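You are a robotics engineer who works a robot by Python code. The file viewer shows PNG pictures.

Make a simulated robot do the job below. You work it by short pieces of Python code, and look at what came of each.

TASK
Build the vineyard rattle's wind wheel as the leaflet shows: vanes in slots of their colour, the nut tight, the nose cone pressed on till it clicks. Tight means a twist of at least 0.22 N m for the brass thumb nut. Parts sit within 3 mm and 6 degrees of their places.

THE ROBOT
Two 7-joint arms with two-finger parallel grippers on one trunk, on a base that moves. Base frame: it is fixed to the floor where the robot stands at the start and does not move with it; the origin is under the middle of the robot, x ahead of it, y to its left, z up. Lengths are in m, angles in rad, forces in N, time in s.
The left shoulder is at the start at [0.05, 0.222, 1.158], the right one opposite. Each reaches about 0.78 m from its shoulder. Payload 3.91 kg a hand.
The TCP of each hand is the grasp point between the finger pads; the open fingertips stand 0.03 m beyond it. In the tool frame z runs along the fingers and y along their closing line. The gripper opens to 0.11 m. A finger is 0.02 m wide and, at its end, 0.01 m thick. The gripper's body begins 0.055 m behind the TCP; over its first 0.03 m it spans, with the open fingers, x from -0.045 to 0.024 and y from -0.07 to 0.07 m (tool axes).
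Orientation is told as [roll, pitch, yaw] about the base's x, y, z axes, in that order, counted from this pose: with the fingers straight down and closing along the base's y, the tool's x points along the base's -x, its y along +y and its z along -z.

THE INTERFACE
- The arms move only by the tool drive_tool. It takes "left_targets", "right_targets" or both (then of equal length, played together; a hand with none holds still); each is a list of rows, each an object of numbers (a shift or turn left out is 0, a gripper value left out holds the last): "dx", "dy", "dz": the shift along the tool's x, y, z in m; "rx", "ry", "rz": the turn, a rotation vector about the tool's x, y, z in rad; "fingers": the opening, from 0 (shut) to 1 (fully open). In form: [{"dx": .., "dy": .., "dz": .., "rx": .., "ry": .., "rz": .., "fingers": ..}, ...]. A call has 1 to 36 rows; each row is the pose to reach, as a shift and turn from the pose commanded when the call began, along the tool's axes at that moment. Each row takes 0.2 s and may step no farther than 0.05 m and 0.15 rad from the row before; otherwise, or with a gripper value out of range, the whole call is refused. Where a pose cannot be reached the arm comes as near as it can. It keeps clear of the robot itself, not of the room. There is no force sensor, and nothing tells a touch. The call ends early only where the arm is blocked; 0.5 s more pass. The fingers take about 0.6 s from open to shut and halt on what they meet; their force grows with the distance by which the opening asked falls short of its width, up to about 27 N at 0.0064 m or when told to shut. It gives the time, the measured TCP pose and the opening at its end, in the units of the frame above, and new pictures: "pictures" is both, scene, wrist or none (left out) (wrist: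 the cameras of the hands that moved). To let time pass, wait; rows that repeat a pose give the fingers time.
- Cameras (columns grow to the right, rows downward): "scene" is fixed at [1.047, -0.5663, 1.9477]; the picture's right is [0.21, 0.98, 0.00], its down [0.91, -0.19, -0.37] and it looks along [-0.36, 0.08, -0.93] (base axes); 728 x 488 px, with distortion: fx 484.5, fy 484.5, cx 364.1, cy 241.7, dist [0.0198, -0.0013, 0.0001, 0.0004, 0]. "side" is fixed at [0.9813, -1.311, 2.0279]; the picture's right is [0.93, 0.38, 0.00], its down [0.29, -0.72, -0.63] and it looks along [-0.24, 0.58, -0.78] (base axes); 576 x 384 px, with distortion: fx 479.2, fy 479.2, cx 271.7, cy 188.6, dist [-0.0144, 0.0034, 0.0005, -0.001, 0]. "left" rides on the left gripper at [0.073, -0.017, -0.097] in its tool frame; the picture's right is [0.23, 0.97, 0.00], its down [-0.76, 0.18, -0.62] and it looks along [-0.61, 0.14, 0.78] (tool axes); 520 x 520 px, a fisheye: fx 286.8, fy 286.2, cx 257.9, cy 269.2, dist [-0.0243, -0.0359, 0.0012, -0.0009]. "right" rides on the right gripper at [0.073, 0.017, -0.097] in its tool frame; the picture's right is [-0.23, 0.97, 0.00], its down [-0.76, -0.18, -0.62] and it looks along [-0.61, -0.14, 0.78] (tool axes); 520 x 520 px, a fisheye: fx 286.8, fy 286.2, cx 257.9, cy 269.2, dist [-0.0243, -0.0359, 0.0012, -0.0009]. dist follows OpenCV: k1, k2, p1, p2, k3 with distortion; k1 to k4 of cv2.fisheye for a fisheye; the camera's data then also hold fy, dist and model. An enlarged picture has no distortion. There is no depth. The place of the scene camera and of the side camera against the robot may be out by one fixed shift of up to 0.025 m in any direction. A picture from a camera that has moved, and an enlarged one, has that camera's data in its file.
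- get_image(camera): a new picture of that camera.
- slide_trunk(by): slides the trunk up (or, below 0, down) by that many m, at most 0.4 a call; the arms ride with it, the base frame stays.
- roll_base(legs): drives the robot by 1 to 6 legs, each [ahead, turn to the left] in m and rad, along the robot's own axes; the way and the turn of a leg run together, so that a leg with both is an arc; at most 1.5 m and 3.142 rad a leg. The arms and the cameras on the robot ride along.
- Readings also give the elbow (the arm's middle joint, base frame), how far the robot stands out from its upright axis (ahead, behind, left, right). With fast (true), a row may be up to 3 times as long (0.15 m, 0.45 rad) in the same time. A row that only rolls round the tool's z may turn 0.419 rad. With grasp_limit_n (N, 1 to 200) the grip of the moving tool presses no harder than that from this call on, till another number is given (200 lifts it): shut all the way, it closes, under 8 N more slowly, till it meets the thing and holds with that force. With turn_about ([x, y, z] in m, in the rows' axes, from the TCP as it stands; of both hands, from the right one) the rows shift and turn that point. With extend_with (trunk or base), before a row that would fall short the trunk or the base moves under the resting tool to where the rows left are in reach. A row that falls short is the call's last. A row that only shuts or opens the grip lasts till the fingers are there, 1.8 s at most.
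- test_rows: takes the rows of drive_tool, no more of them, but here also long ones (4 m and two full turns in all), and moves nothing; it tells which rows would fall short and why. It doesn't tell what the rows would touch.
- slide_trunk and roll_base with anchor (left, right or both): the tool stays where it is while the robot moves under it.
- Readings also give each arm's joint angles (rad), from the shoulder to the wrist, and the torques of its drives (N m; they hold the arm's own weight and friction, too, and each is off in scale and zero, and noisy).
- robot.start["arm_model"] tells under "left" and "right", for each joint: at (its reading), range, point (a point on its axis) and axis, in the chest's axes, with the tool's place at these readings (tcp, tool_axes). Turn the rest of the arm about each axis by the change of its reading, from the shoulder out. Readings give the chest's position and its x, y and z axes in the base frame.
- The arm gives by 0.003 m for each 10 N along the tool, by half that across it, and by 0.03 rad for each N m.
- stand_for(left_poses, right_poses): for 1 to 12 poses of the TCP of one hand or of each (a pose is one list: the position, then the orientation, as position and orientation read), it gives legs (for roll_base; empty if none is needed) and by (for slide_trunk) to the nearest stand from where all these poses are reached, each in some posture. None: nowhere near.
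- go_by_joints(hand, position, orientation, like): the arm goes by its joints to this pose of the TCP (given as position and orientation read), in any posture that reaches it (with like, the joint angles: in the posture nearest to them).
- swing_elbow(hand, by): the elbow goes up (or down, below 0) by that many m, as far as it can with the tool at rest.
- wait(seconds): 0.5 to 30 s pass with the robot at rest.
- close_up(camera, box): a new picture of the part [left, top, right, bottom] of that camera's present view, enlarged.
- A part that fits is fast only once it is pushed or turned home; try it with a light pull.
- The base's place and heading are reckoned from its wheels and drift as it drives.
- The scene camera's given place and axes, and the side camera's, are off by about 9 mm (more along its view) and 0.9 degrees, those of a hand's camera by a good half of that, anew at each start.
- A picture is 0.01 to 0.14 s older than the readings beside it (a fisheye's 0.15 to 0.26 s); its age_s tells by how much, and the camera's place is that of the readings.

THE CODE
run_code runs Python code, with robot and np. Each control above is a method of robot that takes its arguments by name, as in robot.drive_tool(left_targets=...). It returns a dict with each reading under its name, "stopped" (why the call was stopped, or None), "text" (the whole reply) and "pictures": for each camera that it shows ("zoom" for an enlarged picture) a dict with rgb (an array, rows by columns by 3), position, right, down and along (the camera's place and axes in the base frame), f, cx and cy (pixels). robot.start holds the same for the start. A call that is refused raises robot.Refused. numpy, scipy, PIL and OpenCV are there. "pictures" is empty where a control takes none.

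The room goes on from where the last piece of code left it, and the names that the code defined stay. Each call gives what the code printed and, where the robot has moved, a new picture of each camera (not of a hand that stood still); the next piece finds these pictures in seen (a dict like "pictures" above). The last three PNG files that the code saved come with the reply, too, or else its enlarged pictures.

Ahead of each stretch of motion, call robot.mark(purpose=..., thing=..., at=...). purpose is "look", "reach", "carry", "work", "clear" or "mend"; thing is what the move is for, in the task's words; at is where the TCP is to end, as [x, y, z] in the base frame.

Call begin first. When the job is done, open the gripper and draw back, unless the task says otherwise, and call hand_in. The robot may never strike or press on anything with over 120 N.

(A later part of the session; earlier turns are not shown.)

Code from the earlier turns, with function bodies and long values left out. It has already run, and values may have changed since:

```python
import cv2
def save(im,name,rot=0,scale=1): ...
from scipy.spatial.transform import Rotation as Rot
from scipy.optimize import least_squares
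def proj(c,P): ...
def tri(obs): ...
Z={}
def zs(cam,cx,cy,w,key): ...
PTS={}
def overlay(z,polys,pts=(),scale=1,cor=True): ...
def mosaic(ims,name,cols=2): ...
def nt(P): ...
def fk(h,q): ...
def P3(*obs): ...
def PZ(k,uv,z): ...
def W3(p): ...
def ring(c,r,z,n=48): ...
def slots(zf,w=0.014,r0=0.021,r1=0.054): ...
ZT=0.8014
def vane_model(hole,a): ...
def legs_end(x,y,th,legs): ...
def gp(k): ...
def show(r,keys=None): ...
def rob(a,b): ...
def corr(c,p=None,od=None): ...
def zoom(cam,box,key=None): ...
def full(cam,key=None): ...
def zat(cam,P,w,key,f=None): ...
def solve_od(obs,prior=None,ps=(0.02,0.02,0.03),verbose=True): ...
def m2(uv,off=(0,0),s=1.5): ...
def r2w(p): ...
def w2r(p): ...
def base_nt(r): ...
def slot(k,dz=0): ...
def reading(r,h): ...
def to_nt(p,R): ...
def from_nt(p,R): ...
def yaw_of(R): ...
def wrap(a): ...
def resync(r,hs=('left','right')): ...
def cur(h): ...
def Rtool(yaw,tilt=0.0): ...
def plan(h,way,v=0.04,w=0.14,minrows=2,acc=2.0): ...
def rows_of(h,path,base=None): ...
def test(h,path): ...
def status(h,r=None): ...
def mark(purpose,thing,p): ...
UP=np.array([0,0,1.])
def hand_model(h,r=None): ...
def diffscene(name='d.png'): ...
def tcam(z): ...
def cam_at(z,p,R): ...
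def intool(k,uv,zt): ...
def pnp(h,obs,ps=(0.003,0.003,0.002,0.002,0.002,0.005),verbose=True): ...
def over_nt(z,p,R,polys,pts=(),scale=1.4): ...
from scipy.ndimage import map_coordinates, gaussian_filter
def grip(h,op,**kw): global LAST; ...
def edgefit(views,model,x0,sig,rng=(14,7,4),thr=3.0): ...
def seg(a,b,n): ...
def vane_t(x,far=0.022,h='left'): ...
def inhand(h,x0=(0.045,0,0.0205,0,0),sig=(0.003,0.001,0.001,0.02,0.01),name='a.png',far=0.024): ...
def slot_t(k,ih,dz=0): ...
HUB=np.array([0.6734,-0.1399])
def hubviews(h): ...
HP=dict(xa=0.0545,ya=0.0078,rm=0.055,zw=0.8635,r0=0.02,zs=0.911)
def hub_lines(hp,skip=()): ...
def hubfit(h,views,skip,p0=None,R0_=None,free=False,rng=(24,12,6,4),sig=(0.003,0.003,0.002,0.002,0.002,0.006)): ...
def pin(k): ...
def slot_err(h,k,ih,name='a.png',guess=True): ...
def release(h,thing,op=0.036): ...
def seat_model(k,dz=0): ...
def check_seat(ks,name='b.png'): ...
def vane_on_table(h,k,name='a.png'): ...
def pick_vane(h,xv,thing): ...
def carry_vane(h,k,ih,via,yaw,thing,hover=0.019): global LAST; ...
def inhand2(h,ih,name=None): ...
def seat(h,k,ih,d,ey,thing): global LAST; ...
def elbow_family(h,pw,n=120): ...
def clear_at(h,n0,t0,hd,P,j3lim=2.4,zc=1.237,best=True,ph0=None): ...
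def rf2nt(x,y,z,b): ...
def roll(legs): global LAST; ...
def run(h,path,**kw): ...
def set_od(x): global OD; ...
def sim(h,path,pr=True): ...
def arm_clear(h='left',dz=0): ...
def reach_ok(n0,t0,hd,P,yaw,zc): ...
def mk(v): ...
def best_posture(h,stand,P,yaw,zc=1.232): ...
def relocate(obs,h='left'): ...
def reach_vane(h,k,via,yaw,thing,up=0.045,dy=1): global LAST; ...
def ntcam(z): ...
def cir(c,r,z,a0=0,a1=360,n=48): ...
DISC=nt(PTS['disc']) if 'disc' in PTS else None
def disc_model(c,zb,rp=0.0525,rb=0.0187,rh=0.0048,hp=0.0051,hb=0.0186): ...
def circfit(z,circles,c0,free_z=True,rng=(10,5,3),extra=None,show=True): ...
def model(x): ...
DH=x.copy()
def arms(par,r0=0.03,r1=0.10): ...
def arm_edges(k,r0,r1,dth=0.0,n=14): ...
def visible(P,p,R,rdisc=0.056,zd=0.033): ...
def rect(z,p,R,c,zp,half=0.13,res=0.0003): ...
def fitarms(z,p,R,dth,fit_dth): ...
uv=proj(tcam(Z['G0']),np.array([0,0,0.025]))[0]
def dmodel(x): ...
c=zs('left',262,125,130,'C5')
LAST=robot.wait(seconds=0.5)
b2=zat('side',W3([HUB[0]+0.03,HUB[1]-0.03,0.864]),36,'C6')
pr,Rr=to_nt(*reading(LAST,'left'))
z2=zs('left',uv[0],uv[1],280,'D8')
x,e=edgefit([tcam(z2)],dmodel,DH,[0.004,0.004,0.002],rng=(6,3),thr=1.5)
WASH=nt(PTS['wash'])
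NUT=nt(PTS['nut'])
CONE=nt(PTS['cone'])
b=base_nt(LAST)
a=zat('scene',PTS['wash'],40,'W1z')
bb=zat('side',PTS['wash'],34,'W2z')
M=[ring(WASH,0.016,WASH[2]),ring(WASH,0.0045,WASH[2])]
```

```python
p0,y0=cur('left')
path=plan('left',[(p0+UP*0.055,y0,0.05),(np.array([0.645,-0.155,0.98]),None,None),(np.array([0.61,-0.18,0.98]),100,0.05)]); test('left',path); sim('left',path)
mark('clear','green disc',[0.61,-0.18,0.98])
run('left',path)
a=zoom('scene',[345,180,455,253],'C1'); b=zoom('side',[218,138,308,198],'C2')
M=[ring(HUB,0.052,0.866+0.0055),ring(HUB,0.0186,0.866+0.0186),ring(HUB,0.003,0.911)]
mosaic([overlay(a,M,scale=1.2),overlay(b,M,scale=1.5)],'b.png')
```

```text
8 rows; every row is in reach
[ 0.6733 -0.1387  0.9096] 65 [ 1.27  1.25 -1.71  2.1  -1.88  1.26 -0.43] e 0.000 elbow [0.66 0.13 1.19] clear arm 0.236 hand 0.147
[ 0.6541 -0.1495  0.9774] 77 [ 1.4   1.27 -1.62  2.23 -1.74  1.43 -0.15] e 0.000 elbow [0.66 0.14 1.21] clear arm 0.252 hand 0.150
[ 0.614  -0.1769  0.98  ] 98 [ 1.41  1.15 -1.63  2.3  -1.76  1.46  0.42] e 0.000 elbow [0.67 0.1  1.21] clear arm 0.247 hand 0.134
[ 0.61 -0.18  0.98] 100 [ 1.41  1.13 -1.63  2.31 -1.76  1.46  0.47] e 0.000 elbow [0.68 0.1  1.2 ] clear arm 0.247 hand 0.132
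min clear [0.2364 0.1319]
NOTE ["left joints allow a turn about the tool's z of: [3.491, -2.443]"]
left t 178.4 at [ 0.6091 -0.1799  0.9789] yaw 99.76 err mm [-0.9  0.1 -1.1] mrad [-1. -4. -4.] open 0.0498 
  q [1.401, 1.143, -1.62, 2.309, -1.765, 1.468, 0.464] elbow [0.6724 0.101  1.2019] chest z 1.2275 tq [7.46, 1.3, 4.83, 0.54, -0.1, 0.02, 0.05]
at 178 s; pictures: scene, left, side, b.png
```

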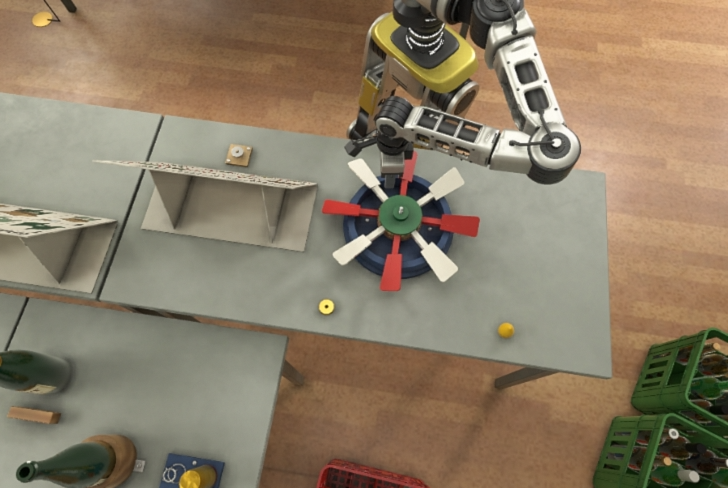

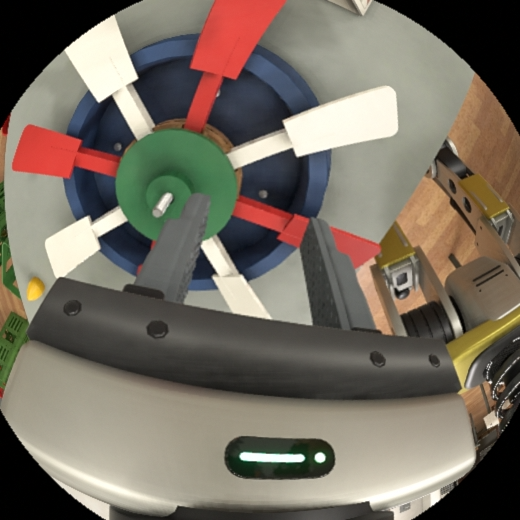

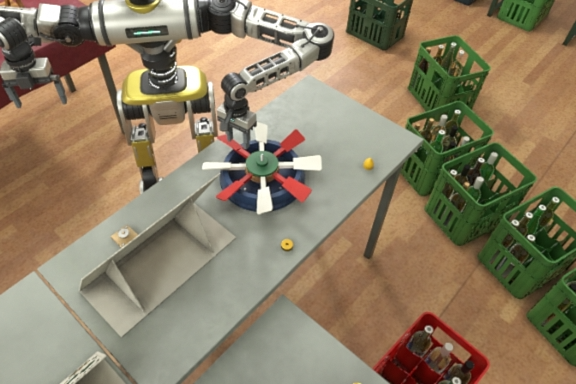

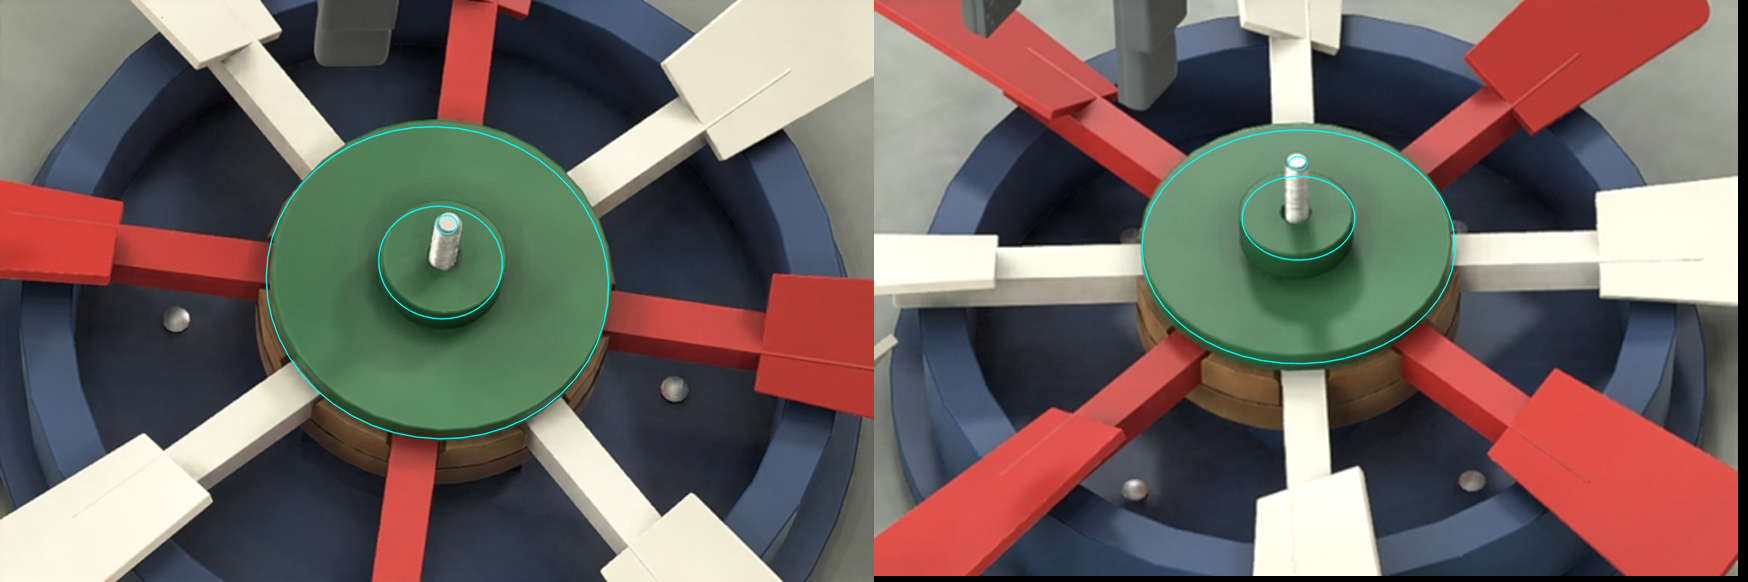

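```python
def discfit(views,c,zb):
    res=[]
    def model_v(x,v):
        az=np.degrees(np.arctan2(v['position'][1]-c[1],v['position'][0]-c[0])); R=Rot.from_rotvec([x[3],x[4],0]).as_matrix(); o=np.array([x[0],x[1],x[2]])
        L=[cir([0,0],x[5],x[6],az+110,az+250),cir([0,0],x[5],0,az-60,az+60),cir([0,0],x[7],x[8],az+110,az+250,n=24)]
        return [P@R.T+o for P in L]
    x0=np.array([c[0],c[1],zb,0,0,0.052,0.0065,0.0186,0.0186]); sig=np.array([0.003,0.003,0.003,0.02,0.02,0.0005,0.002,0.0005,0.002]); x=x0.copy()
    ims=[gaussian_filter(v['rgb'].astype(float),(1,1,0)) for v in views]
    for rg in (9,5,3):
        data=[]
        for v,im in zip(views,ims):
            for j,P in enumerate(model_v(x,v)):
                uv=proj(v,P); tg=np.gradient(uv,axis=0); tg/=np.linalg.norm(tg,axis=1)[:,None]; nr=np.c_[-tg[:,1],tg[:,0]]
                s=np.arange(-rg,rg+0.01,0.25); Q=uv[:,None]+nr[:,None]*s[None,:,None]
                pr_=np.stack([map_coordinates(im[...,c_],[Q[...,1],Q[...,0]],order=1,mode='nearest') for c_ in range(3)],-1)
                gr=np.linalg.norm(np.gradient(pr_,axis=1),axis=2); i=gr.argmax(1); ok=(i>0)&(i<len(s)-1)
                data.append((v,j,ok,uv+nr*s[i][:,None],nr))
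        f=lambda x: np.concatenate([((proj(v,model_v(x,v)[j])-q)*nr).sum(1)[ok]/1.0 for v,j,ok,q,nr in data]+[(x-x0)/sig])
        x=least_squares(f,x,x_scale=sig,loss='cauchy').x
    return x,[overlay(v,model_v(x,v),scale=1.3,cor=False) for v in views]
np.set_printoptions(precision=4,suppress=True)
x1,i1=discfit([ntcam(Z['D1']),ntcam(Z['D2'])],DISC,ZT); print(x1)
x2,i2=discfit([ntcam(Z['C1']),ntcam(Z['C2'])],HUB,0.867); print(x2)
mosaic(i1+i2,'a.png')
```

```text
[0.8329 0.2742 0.7999 0.0052 0.0024 0.0519 0.0071 0.0178 0.0209]
[ 0.6715 -0.1391  0.8655  0.0026  0.0014  0.0517  0.0078  0.0184  0.0192]
at 178 s; pictures: a.png
```

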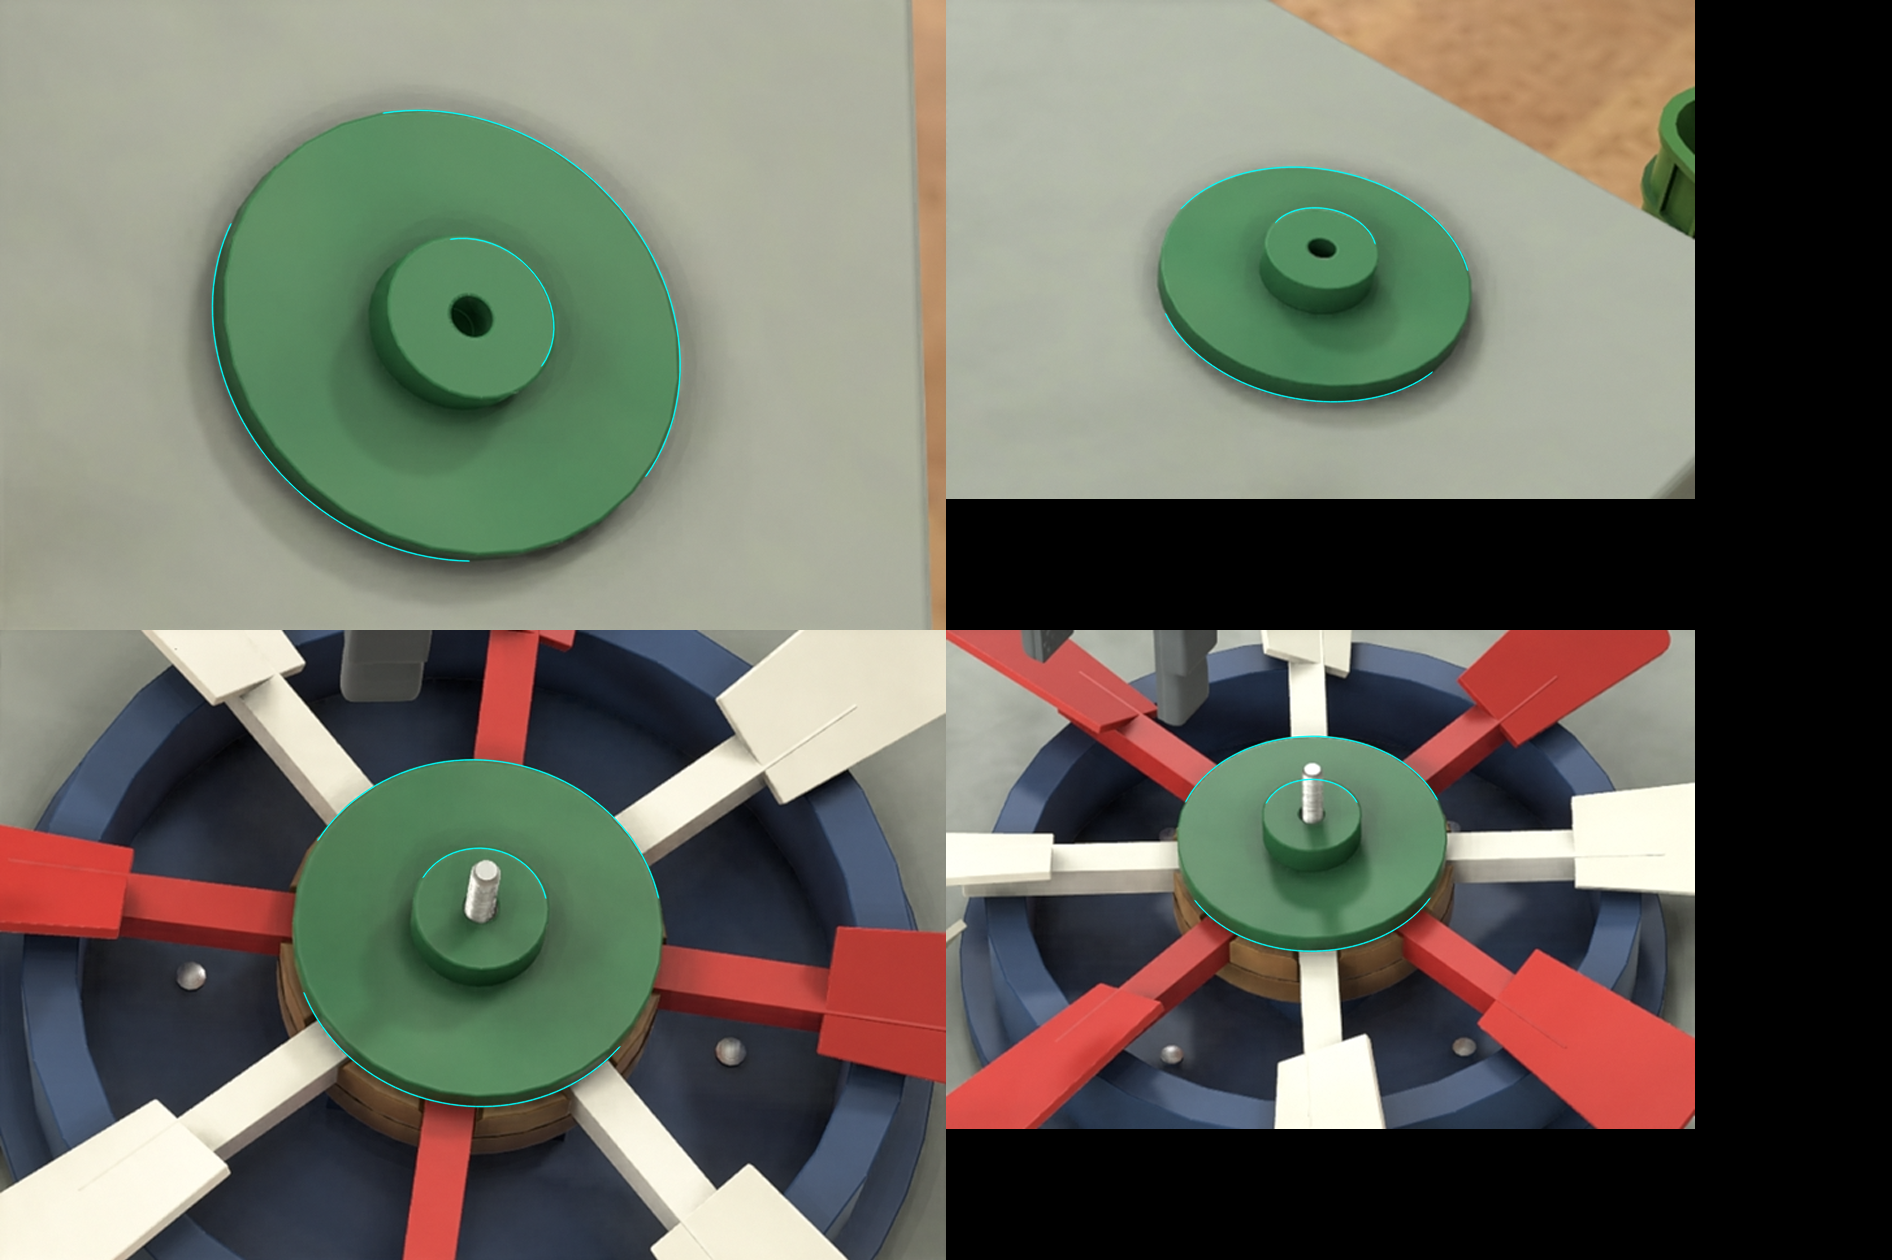

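```python
ZB=0.885
mark('reach','washer',[WASH[0],WASH[1],0.848])
roll([[0.0,float(np.radians(-16.5))]]); status('left'); print(LAST['text'][-600:])
p0,y0=cur('left')
way=[(np.array([0.545,-0.43,0.965]),None,None),(np.array([WASH[0],WASH[1]+0.025,0.92]),None,None),(np.array([WASH[0],WASH[1],0.885]),90,0.05)]
path=plan('left',way); test('left',path); sim('left',path)
```

```text
[0.1563, -0.2295, -1.34] None t 179.8
base (np.float64(0.22013316697988328), np.float64(-0.15612600510285185), np.float64(-0.967902616560811)) -55.45673490860369
left t 179.8 at [ 0.5876 -0.2888  0.9795] yaw 83.37 err mm [0. 0. 0.] mrad [0. 0. 0.] open 0.0498 
  q [1.401, 1.145, -1.62, 2.311, -1.765, 1.468, 0.461] elbow [ 0.7266 -0.0357  1.2025] chest z 1.2275 tq [7.4, 1.4, 4.78, 0.79, -0.08, -0.07, 0.06]
, -0.08, -0.07, 0.06]
left_elbow: [0.6719, -0.3015, 1.2025]
right_position: [-0.0766, -0.5585, 1.16]
right_orientation: [0.001, 0.001, -1.344]
right_opening: 0.11
right_joint angles: [-0.143, 1.794, 0.585, 2.349, -1.103, 1.712, -2.246]
right_joint torques: [3.61, 7.41, 4.47, -2.65, 0.1, -0.07, -0.01]
right_elbow: [-0.323, -0.419, 1.3013]
trunk travel left (down, up): [-0.469, 0.013]
robot x, y, heading: [0.1563, -0.2295, -1.34]
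stands out: [0.41, 0.293, 0.544, 0.578]
chest position: [0.1561, -0.2291, 1.2275]
chest axes: [[0.2256, -0.9742, 0.0], [0.9742, 0.2256, -0.0003], [0.0003, 0.0001, 1.0]]
11 rows; every row is in reach
[ 0.5841 -0.2976  0.9794] 84 [ 1.4   1.1  -1.62  2.29 -1.76  1.47  0.48] e 0.000 elbow [ 0.73 -0.05  1.2 ] clear arm 0.197 hand 0.080
[ 0.552  -0.3945  0.9705] 85 [ 1.41  0.73 -1.61  2.   -1.74  1.49  0.59] e 0.000 elbow [ 0.71 -0.16  1.19] clear arm 0.173 hand 0.082
[ 0.5361 -0.5025  0.948 ] 88 [ 1.38  0.39 -1.6   1.52 -1.74  1.46  0.5 ] e 0.000 elbow [ 0.67 -0.25  1.17] clear arm 0.152 hand 0.084
[ 0.5318 -0.5849  0.8933] 90 [ 1.3   0.06 -1.61  0.92 -1.76  1.36  0.28] e 0.000 elbow [ 0.59 -0.31  1.15] clear arm 0.169 hand 0.060
[ 0.5318 -0.5888  0.885 ] 90 [ 1.28  0.03 -1.61  0.86 -1.76  1.35  0.26] e 0.000 elbow [ 0.58 -0.31  1.14] clear arm 0.172 hand 0.056
min clear [0.1523 0.056 ]
at 180 s; pictures: scene, right, left, side
```

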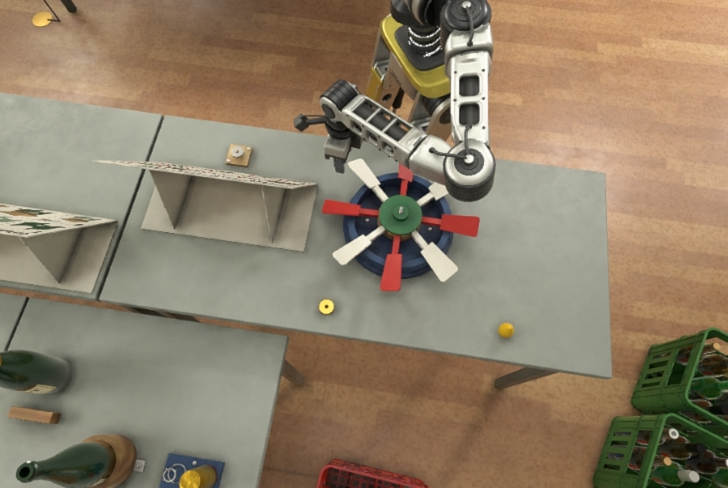

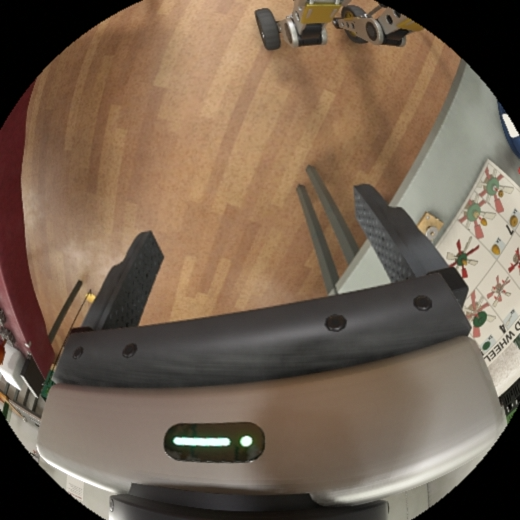

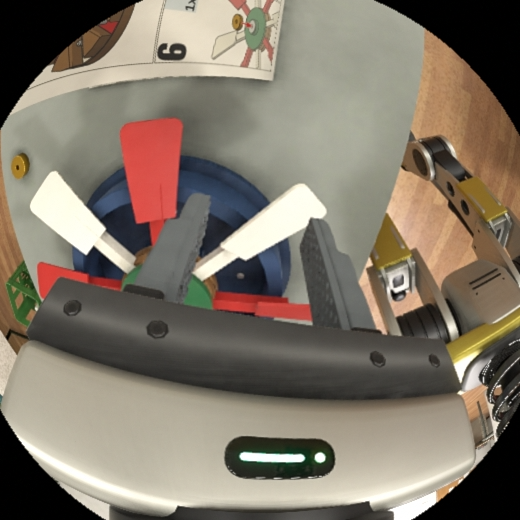

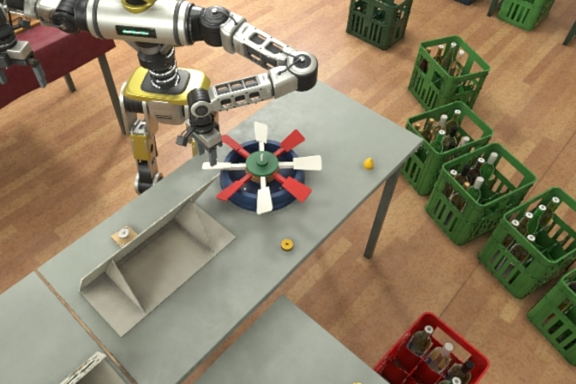

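```python
p,_=cur('left'); Pw=W3(p+UP*0.02)
a=zat('scene',Pw,110,'H1'); b=zat('side',Pw,90,'H2')
M=hand_model('left')
c=zoom('right',[430,160,520,250]); d=zoom('right',[420,220,520,320]); e=zoom('left',[170,0,300,100])
mosaic([overlay(a,M),overlay(b,M,scale=1.25)],'a.png')
mosaic([np.rot90(c['rgb'],2),np.rot90(d['rgb'],2),np.rot90(e['rgb'],-1)],'b.png',cols=3)
```

```text
at 180 s; pictures: a.png, b.png
```

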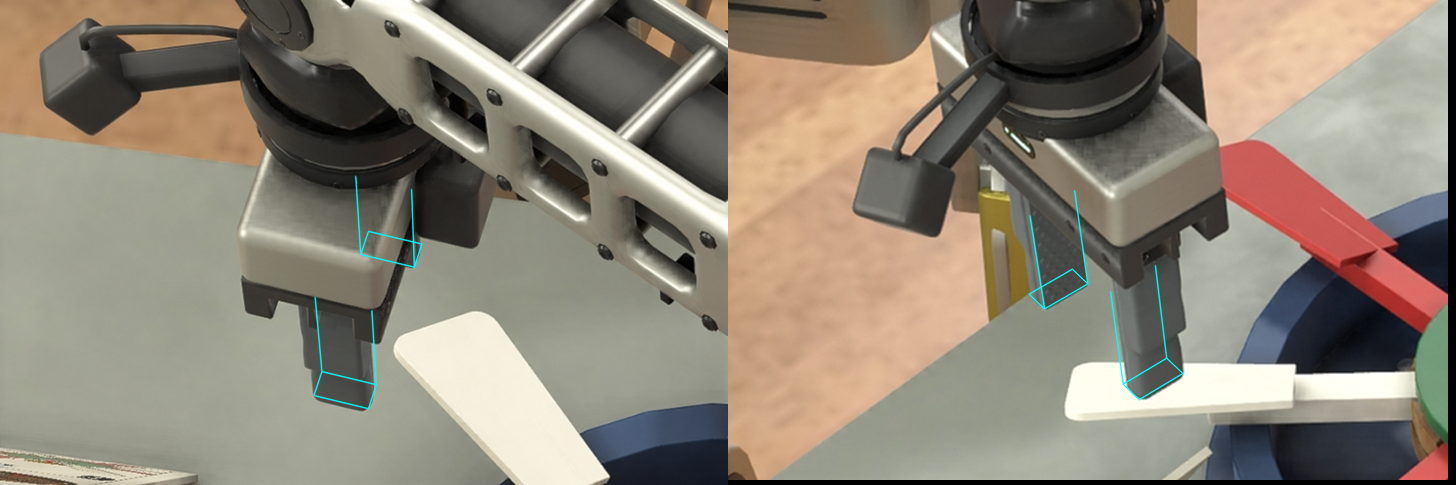

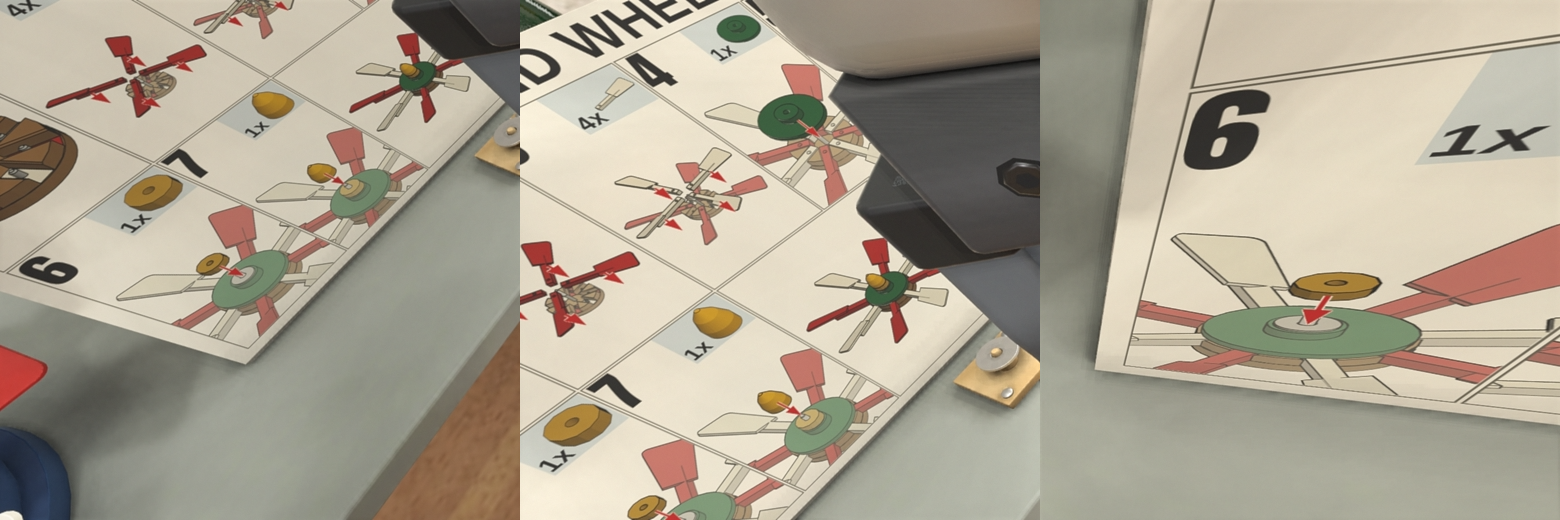

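```python
mark('reach','washer',[WASH[0],WASH[1],0.848])
run('left',path); LAST=robot.wait(seconds=0.5); status('left')
pr,Rr=to_nt(*reading(LAST,'left'))
z=full('left','F'); c0=Rr.T@(WASH-pr); print(c0); uv=proj(tcam(z),c0)[0]
z2=zs('left',uv[0],uv[1],110,'V1')
def wmodel(x): return [cir(x[:2],x[3],x[2],95,265),cir(x[:2],x[3],x[2]+0.002,-70,70),cir(x[:2],x[4],x[2],n=24)]
x,e=edgefit([tcam(z2)],wmodel,np.r_[c0[:2],c0[2]+0.002,0.016,0.0045],[0.004,0.004,0.002,0.0002,0.0003],rng=(20,10,5,3),thr=1.5); print(x,e)
a=zat('scene',PTS['wash'],70,'H1'); b=zat('side',PTS['wash'],60,'H2'); M=hand_model('left')
mosaic([overlay(tcam(z2),wmodel(x),scale=1.4,cor=False),overlay(a,M),overlay(b,M,scale=1.25)],'a.png')
```

```text
NOTE ["left joints allow a turn about the tool's z of: [3.142, -2.793]"]
left t 182.4 at [ 0.5311 -0.5866  0.8852] yaw 90.13 err mm [-0.7  2.2  0.2] mrad [ 1. -4.  2.] open 0.0498 
  q [1.279, 0.04, -1.6, 0.878, -1.777, 1.356, 0.265] elbow [ 0.5826 -0.3117  1.1419] chest z 1.2275 tq [14.3, -0.54, 4.41, 0.87, -0.07, -0.06, 0.12]
left t 182.9 at [ 0.5313 -0.5863  0.8852] yaw 89.90 err mm [-0.5  2.5  0.2] mrad [-3. -4. -2.] open 0.0498 
  q [1.279, 0.044, -1.602, 0.885, -1.778, 1.354, 0.269] elbow [ 0.5848 -0.3127  1.1408] chest z 1.2275 tq [15.21, -0.53, 4.34, 0.51, -0.03, 0.02, 0.08]
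[ 0.0023 -0.0003  0.0621]
[-0.0002  0.0025  0.0652  0.0159  0.0037] 0.4776611189029275
at 183 s; pictures: scene, left, side, a.png
```

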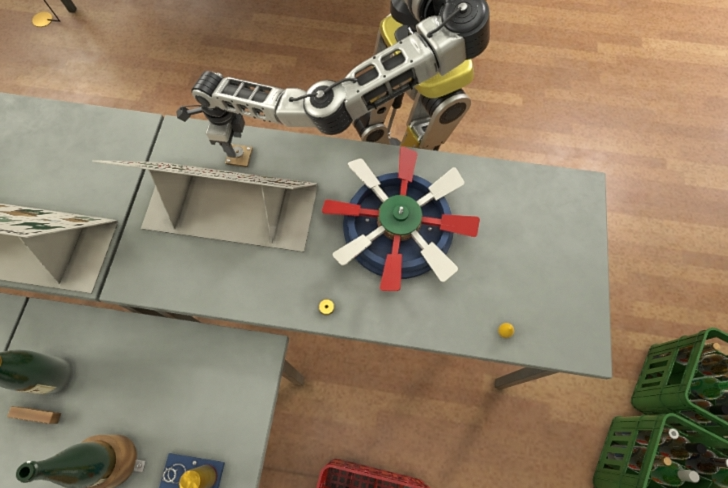

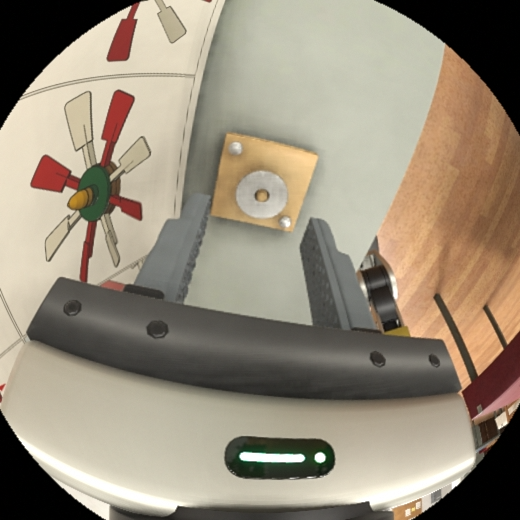

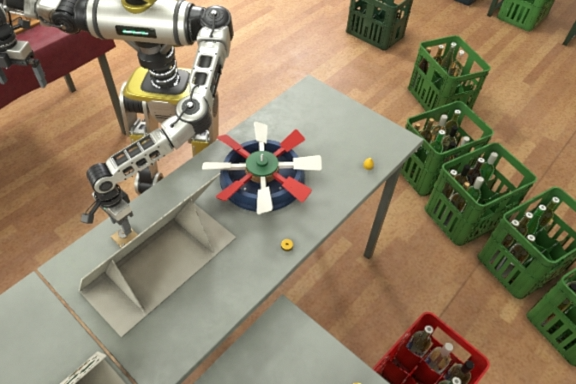

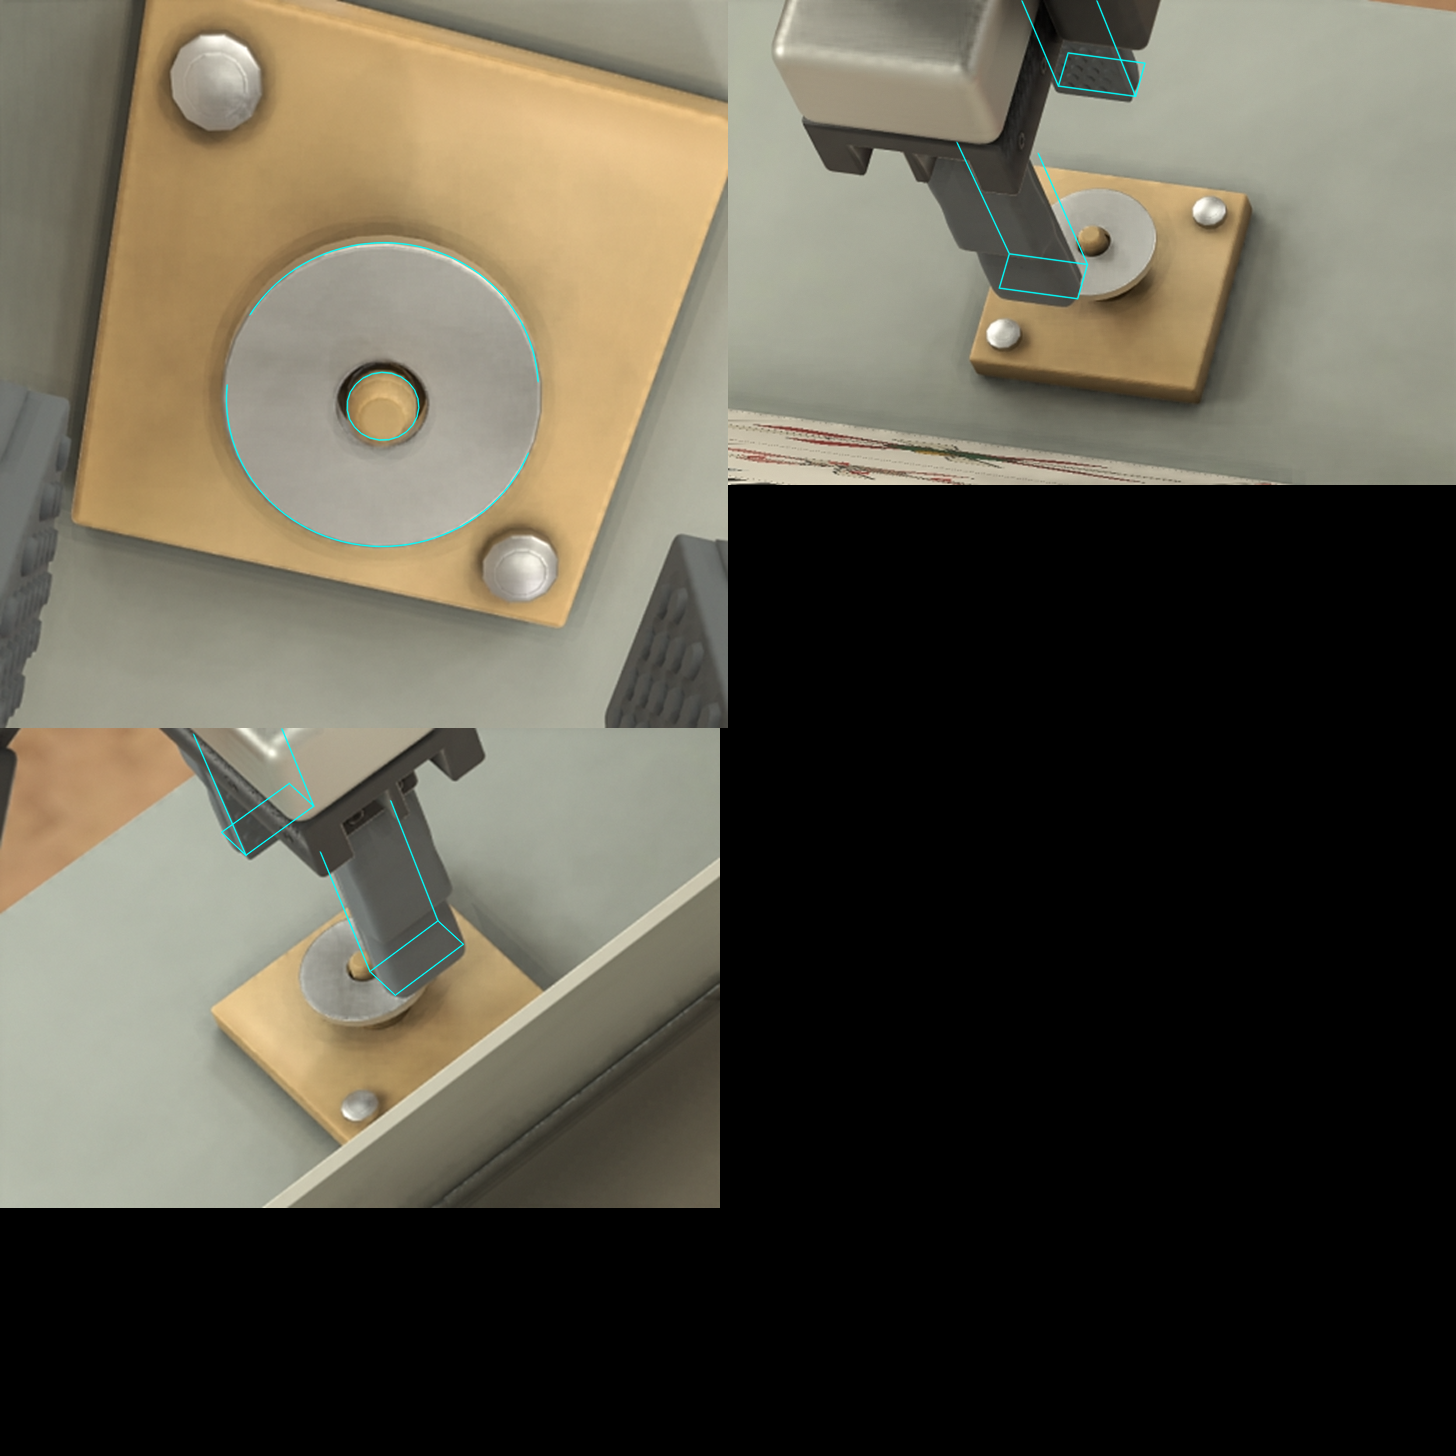

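```python
def wmodel(x): return [cir(x[:2],x[3],x[2],95,265),cir(x[:2],x[3],x[2]+0.002,-70,70)]
xw1,e=edgefit([tcam(Z['V1'])],wmodel,x[:4],[0.004,0.004,0.002,0.0002],rng=(5,3),thr=1.5); print(xw1,e)
p,R=pnp('left',[('V1',nt(PTS['wr1']),m2((215,80),(0,0),1.4)),('V1',nt(PTS['wr2']),m2((520,570),(0,0),1.4))],ps=(0.005,0.005,0.005,0.002,0.002,0.01))
p,R=pnp('left',[('V1',nt(PTS['wr2']),m2((215,80),(0,0),1.4)),('V1',nt(PTS['wr1']),m2((520,570),(0,0),1.4))],ps=(0.005,0.005,0.005,0.002,0.002,0.01))
pw1,Rw1=pr.copy(),Rr.copy()
tgt=pr+Rr@np.array([0.0005,0.0025,0]); print(tgt)
path=plan('left',[(np.array([tgt[0]+0.0003,tgt[1]-0.001,0.8462]),90,0.044)],v=0.018,minrows=4); test('left',path)
run('left',path); LAST=robot.wait(seconds=0.5); status('left')
pr,Rr=to_nt(*reading(LAST,'left')); c0=Rr.T@(pw1+Rw1@xw1[:3]-pr); print(c0); uv=proj(tcam(Z['F']),c0)[0]
z2=zs('left',uv[0],uv[1],130,'V2')
xw2,e=edgefit([tcam(z2)],wmodel,np.r_[c0,0.016],[0.004,0.004,0.004,0.00001],rng=(20,10,5,3),thr=1.5); print(xw2,e)
a=zat('scene',PTS['wash'],50,'H1'); b=zat('side',PTS['wash'],40,'H2'); M=hand_model('left')
mosaic([overlay(tcam(z2),wmodel(xw2),scale=1.2,cor=False),overlay(b,M,scale=1.5)],'a.png')
```

```text
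[-0.0002  0.0025  0.0653  0.0159] 0.456201353572026
true [ 0.5013 -0.4521  0.5386] minus cmd mm [ -30.56  136.65 -346.45] mrad [-3.2 -4.3 -1.4] res [0.19 0.15]
true [ 0.5333 -0.5866  0.8845] minus cmd mm [ 1.5   2.15 -0.54] mrad [-3.  -4.  -0.3] res [0.02 0.02]
[ 0.5288 -0.5868  0.8852]
5 rows; every row is in reach
NOTE ["left joints allow a turn about the tool's z of: [3.142, -2.793]"]
left t 184.5 at [ 0.5286 -0.5881  0.8446] yaw 89.90 err mm [-0.5 -0.3 -1.6] mrad [-1. -4. -2.] open 0.0447 
  q [1.211, -0.017, -1.623, 0.754, -1.796, 1.283, 0.213] elbow [ 0.5686 -0.3165  1.1234] chest z 1.2275 tq [14.21, -1.92, 3.99, 0.62, 0.01, -0.01, 0.06]
left t 185.0 at [ 0.5285 -0.5881  0.8447] yaw 89.90 err mm [-0.7 -0.3 -1.5] mrad [-1. -4. -2.] open 0.0447 
  q [1.211, -0.017, -1.623, 0.754, -1.796, 1.283, 0.213] elbow [ 0.5686 -0.3165  1.1234] chest z 1.2275 tq [14.52, -1.41, 3.98, 0.5, 0.01, 0.0, 0.07]
[-0.0018 -0.0005  0.0248]
[-0.0019 -0.0009  0.0264  0.016 ] 0.5900473860949066
at 185 s; pictures: scene, left, side, a.png
```

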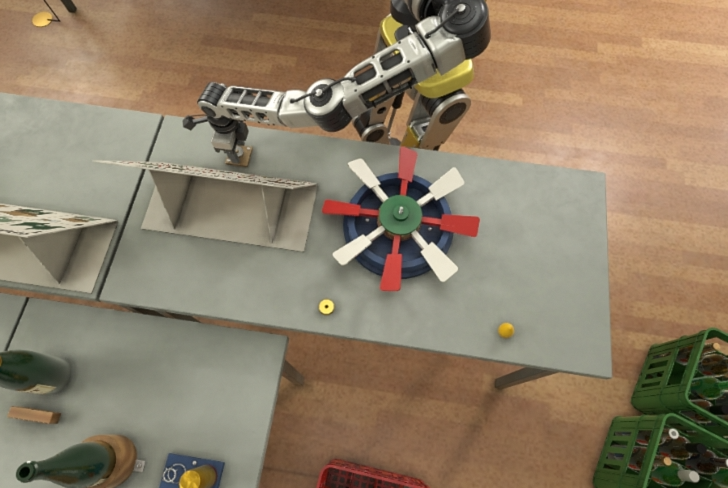

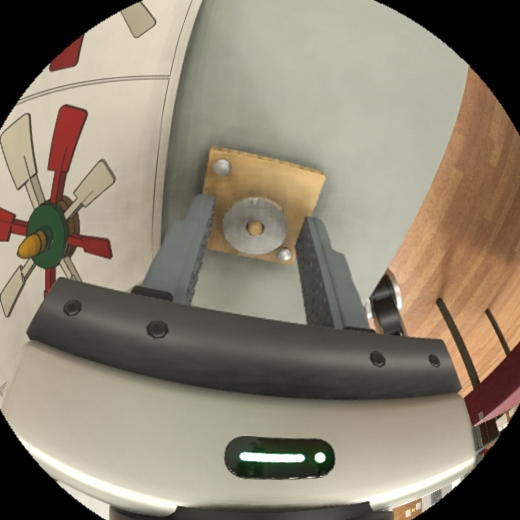

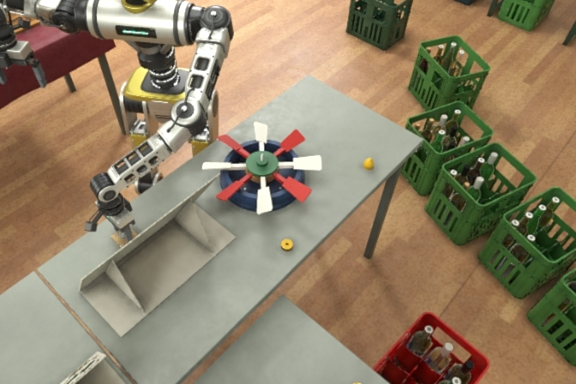

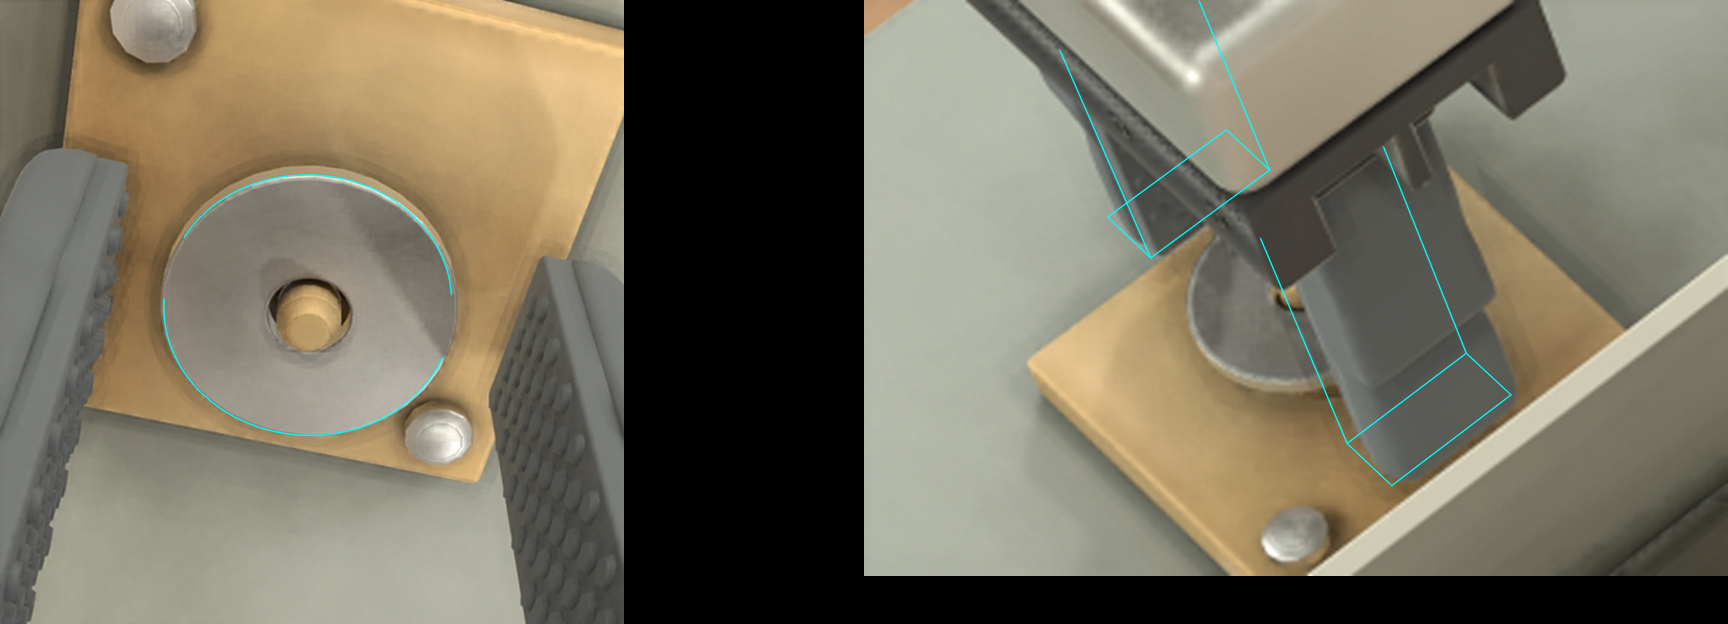

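```python
def wtop(x): return [cir(x[:2],0.016,x[2],-180,180,n=72)]
xa,e=edgefit([tcam(Z['V1'])],wtop,xw1[:3],[0.004,0.004,0.004],rng=(5,3),thr=1.5); print(xa,e, pw1+Rw1@xa)
xb,e=edgefit([tcam(Z['V2'])],wtop,xw2[:3],[0.004,0.004,0.004],rng=(5,3),thr=1.5); print(xb,e, pr+Rr@xb)
P,e=tri([(cam_at(Z['V1'],pw1,Rw1),proj(tcam(Z['V1']),xa)[0]),(cam_at(Z['V2'],pr,Rr),proj(tcam(Z['V2']),xb)[0])]); print(P,e,Rr.T@(P-pr))
mosaic([overlay(tcam(Z['V1']),wtop(xa),scale=1.4,cor=False),overlay(tcam(Z['V2']),wtop(xb)+[cir(xb[:2],0.016,xb[2]+0.002,-80,80),cir(xb[:2],0.0046,xb[2])],scale=1.4,cor=False)],'a.png')
```

```text
[0.0008 0.0023 0.0638] 0.29985539484551404 [ 0.5293 -0.5873  0.8214]
[-0.0008 -0.0011  0.0249] 0.5227374701051282 [ 0.5296 -0.5873  0.8198]
[ 0.5289 -0.5845  0.8149] [0.0002, 0.0002] [-0.0036 -0.0003  0.0298]
at 185 s; pictures: a.png
```

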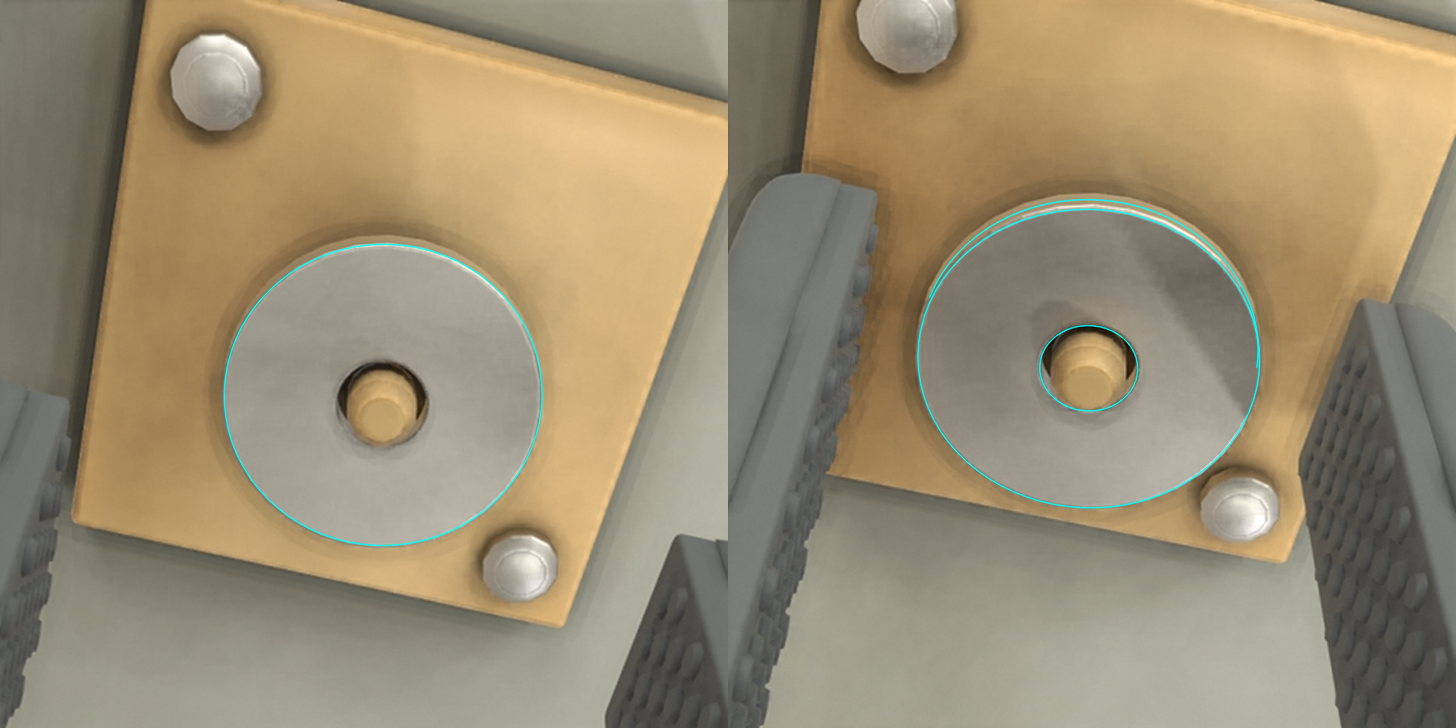

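```python
grip('left',0.0); LAST=robot.wait(seconds=0.5); status('left')
z2=zs('left',uv[0],uv[1],130,'V3')
def wtop(x): return [cir(x[:2],0.016,x[2],-60,60,n=30),cir(x[:2],0.016,x[2],125,235,n=30),cir(x[:2],0.0046,x[2],n=30)]
xb,e=edgefit([tcam(z2)],wtop,xb[:3],[0.004,0.004,0.001],rng=(10,5,3),thr=1.5); print(xb,e)
save(overlay(tcam(z2),wtop(xb),scale=1.6,cor=False),'a.png')
p0,y0=cur('left')
way=[(p0+UP*0.035,90,None),(np.array([0.535,-0.52,0.935]),None,None),(np.array([0.565,-0.33,0.96]),None,None),(np.array([0.64,-0.185,0.958]),None,None),(np.array([HUB[0]-0.002,HUB[1],0.948]),100,None)]
path=plan('left',way); test('left',path); sim('left',path)
```

```text
left opening 0.0309 t 185.7 
left t 186.2 at [ 0.5288 -0.5881  0.8446] yaw 89.79 err mm [-0.3 -0.2 -1.6] mrad [-0. -1. -4.] open 0.0309 
  q [1.211, -0.016, -1.62, 0.752, -1.794, 1.281, 0.209] elbow [ 0.5684 -0.3147  1.1193] chest z 1.2275 tq [14.67, -1.53, 3.97, 0.57, 0.0, 0.01, 0.09]
[-0.001   0.0002  0.0249] 0.5372610083978238
16 rows; every row is in reach
[ 0.5291 -0.5878  0.856 ] 90 [ 1.23 -0.   -1.62  0.79 -1.79  1.3   0.23] e 0.000 elbow [ 0.57 -0.31  1.13] clear arm 0.170 hand 0.044
[ 0.5341 -0.5289  0.932 ] 92 [ 1.35  0.29 -1.6   1.36 -1.76  1.44  0.51] e 0.000 elbow [ 0.65 -0.27  1.16] clear arm 0.150 hand 0.078
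[ 0.5481 -0.4164  0.9543] 94 [ 1.38  0.66 -1.62  1.9  -1.77  1.46  0.72] e 0.000 elbow [ 0.71 -0.18  1.18] clear arm 0.161 hand 0.077
[ 0.5735 -0.3039  0.9599] 96 [ 1.36  1.05 -1.65  2.27 -1.82  1.44  0.74] e 0.000 elbow [ 0.73 -0.06  1.19] clear arm 0.192 hand 0.067
[ 0.6289 -0.2026  0.9585] 98 [ 1.33  1.52 -1.67  2.4  -1.84  1.35  0.44] e 0.000 elbow [0.69 0.07 1.22] clear arm 0.211 hand 0.102
[ 0.6714 -0.1399  0.948 ] 100 [ 1.3   1.78 -1.72  2.34 -1.82  1.24  0.17] e 0.000 elbow [0.65 0.13 1.24] clear arm 0.245 hand 0.145
min clear [0.1489 0.0439]
at 186 s; pictures: scene, left, side, a.png
```

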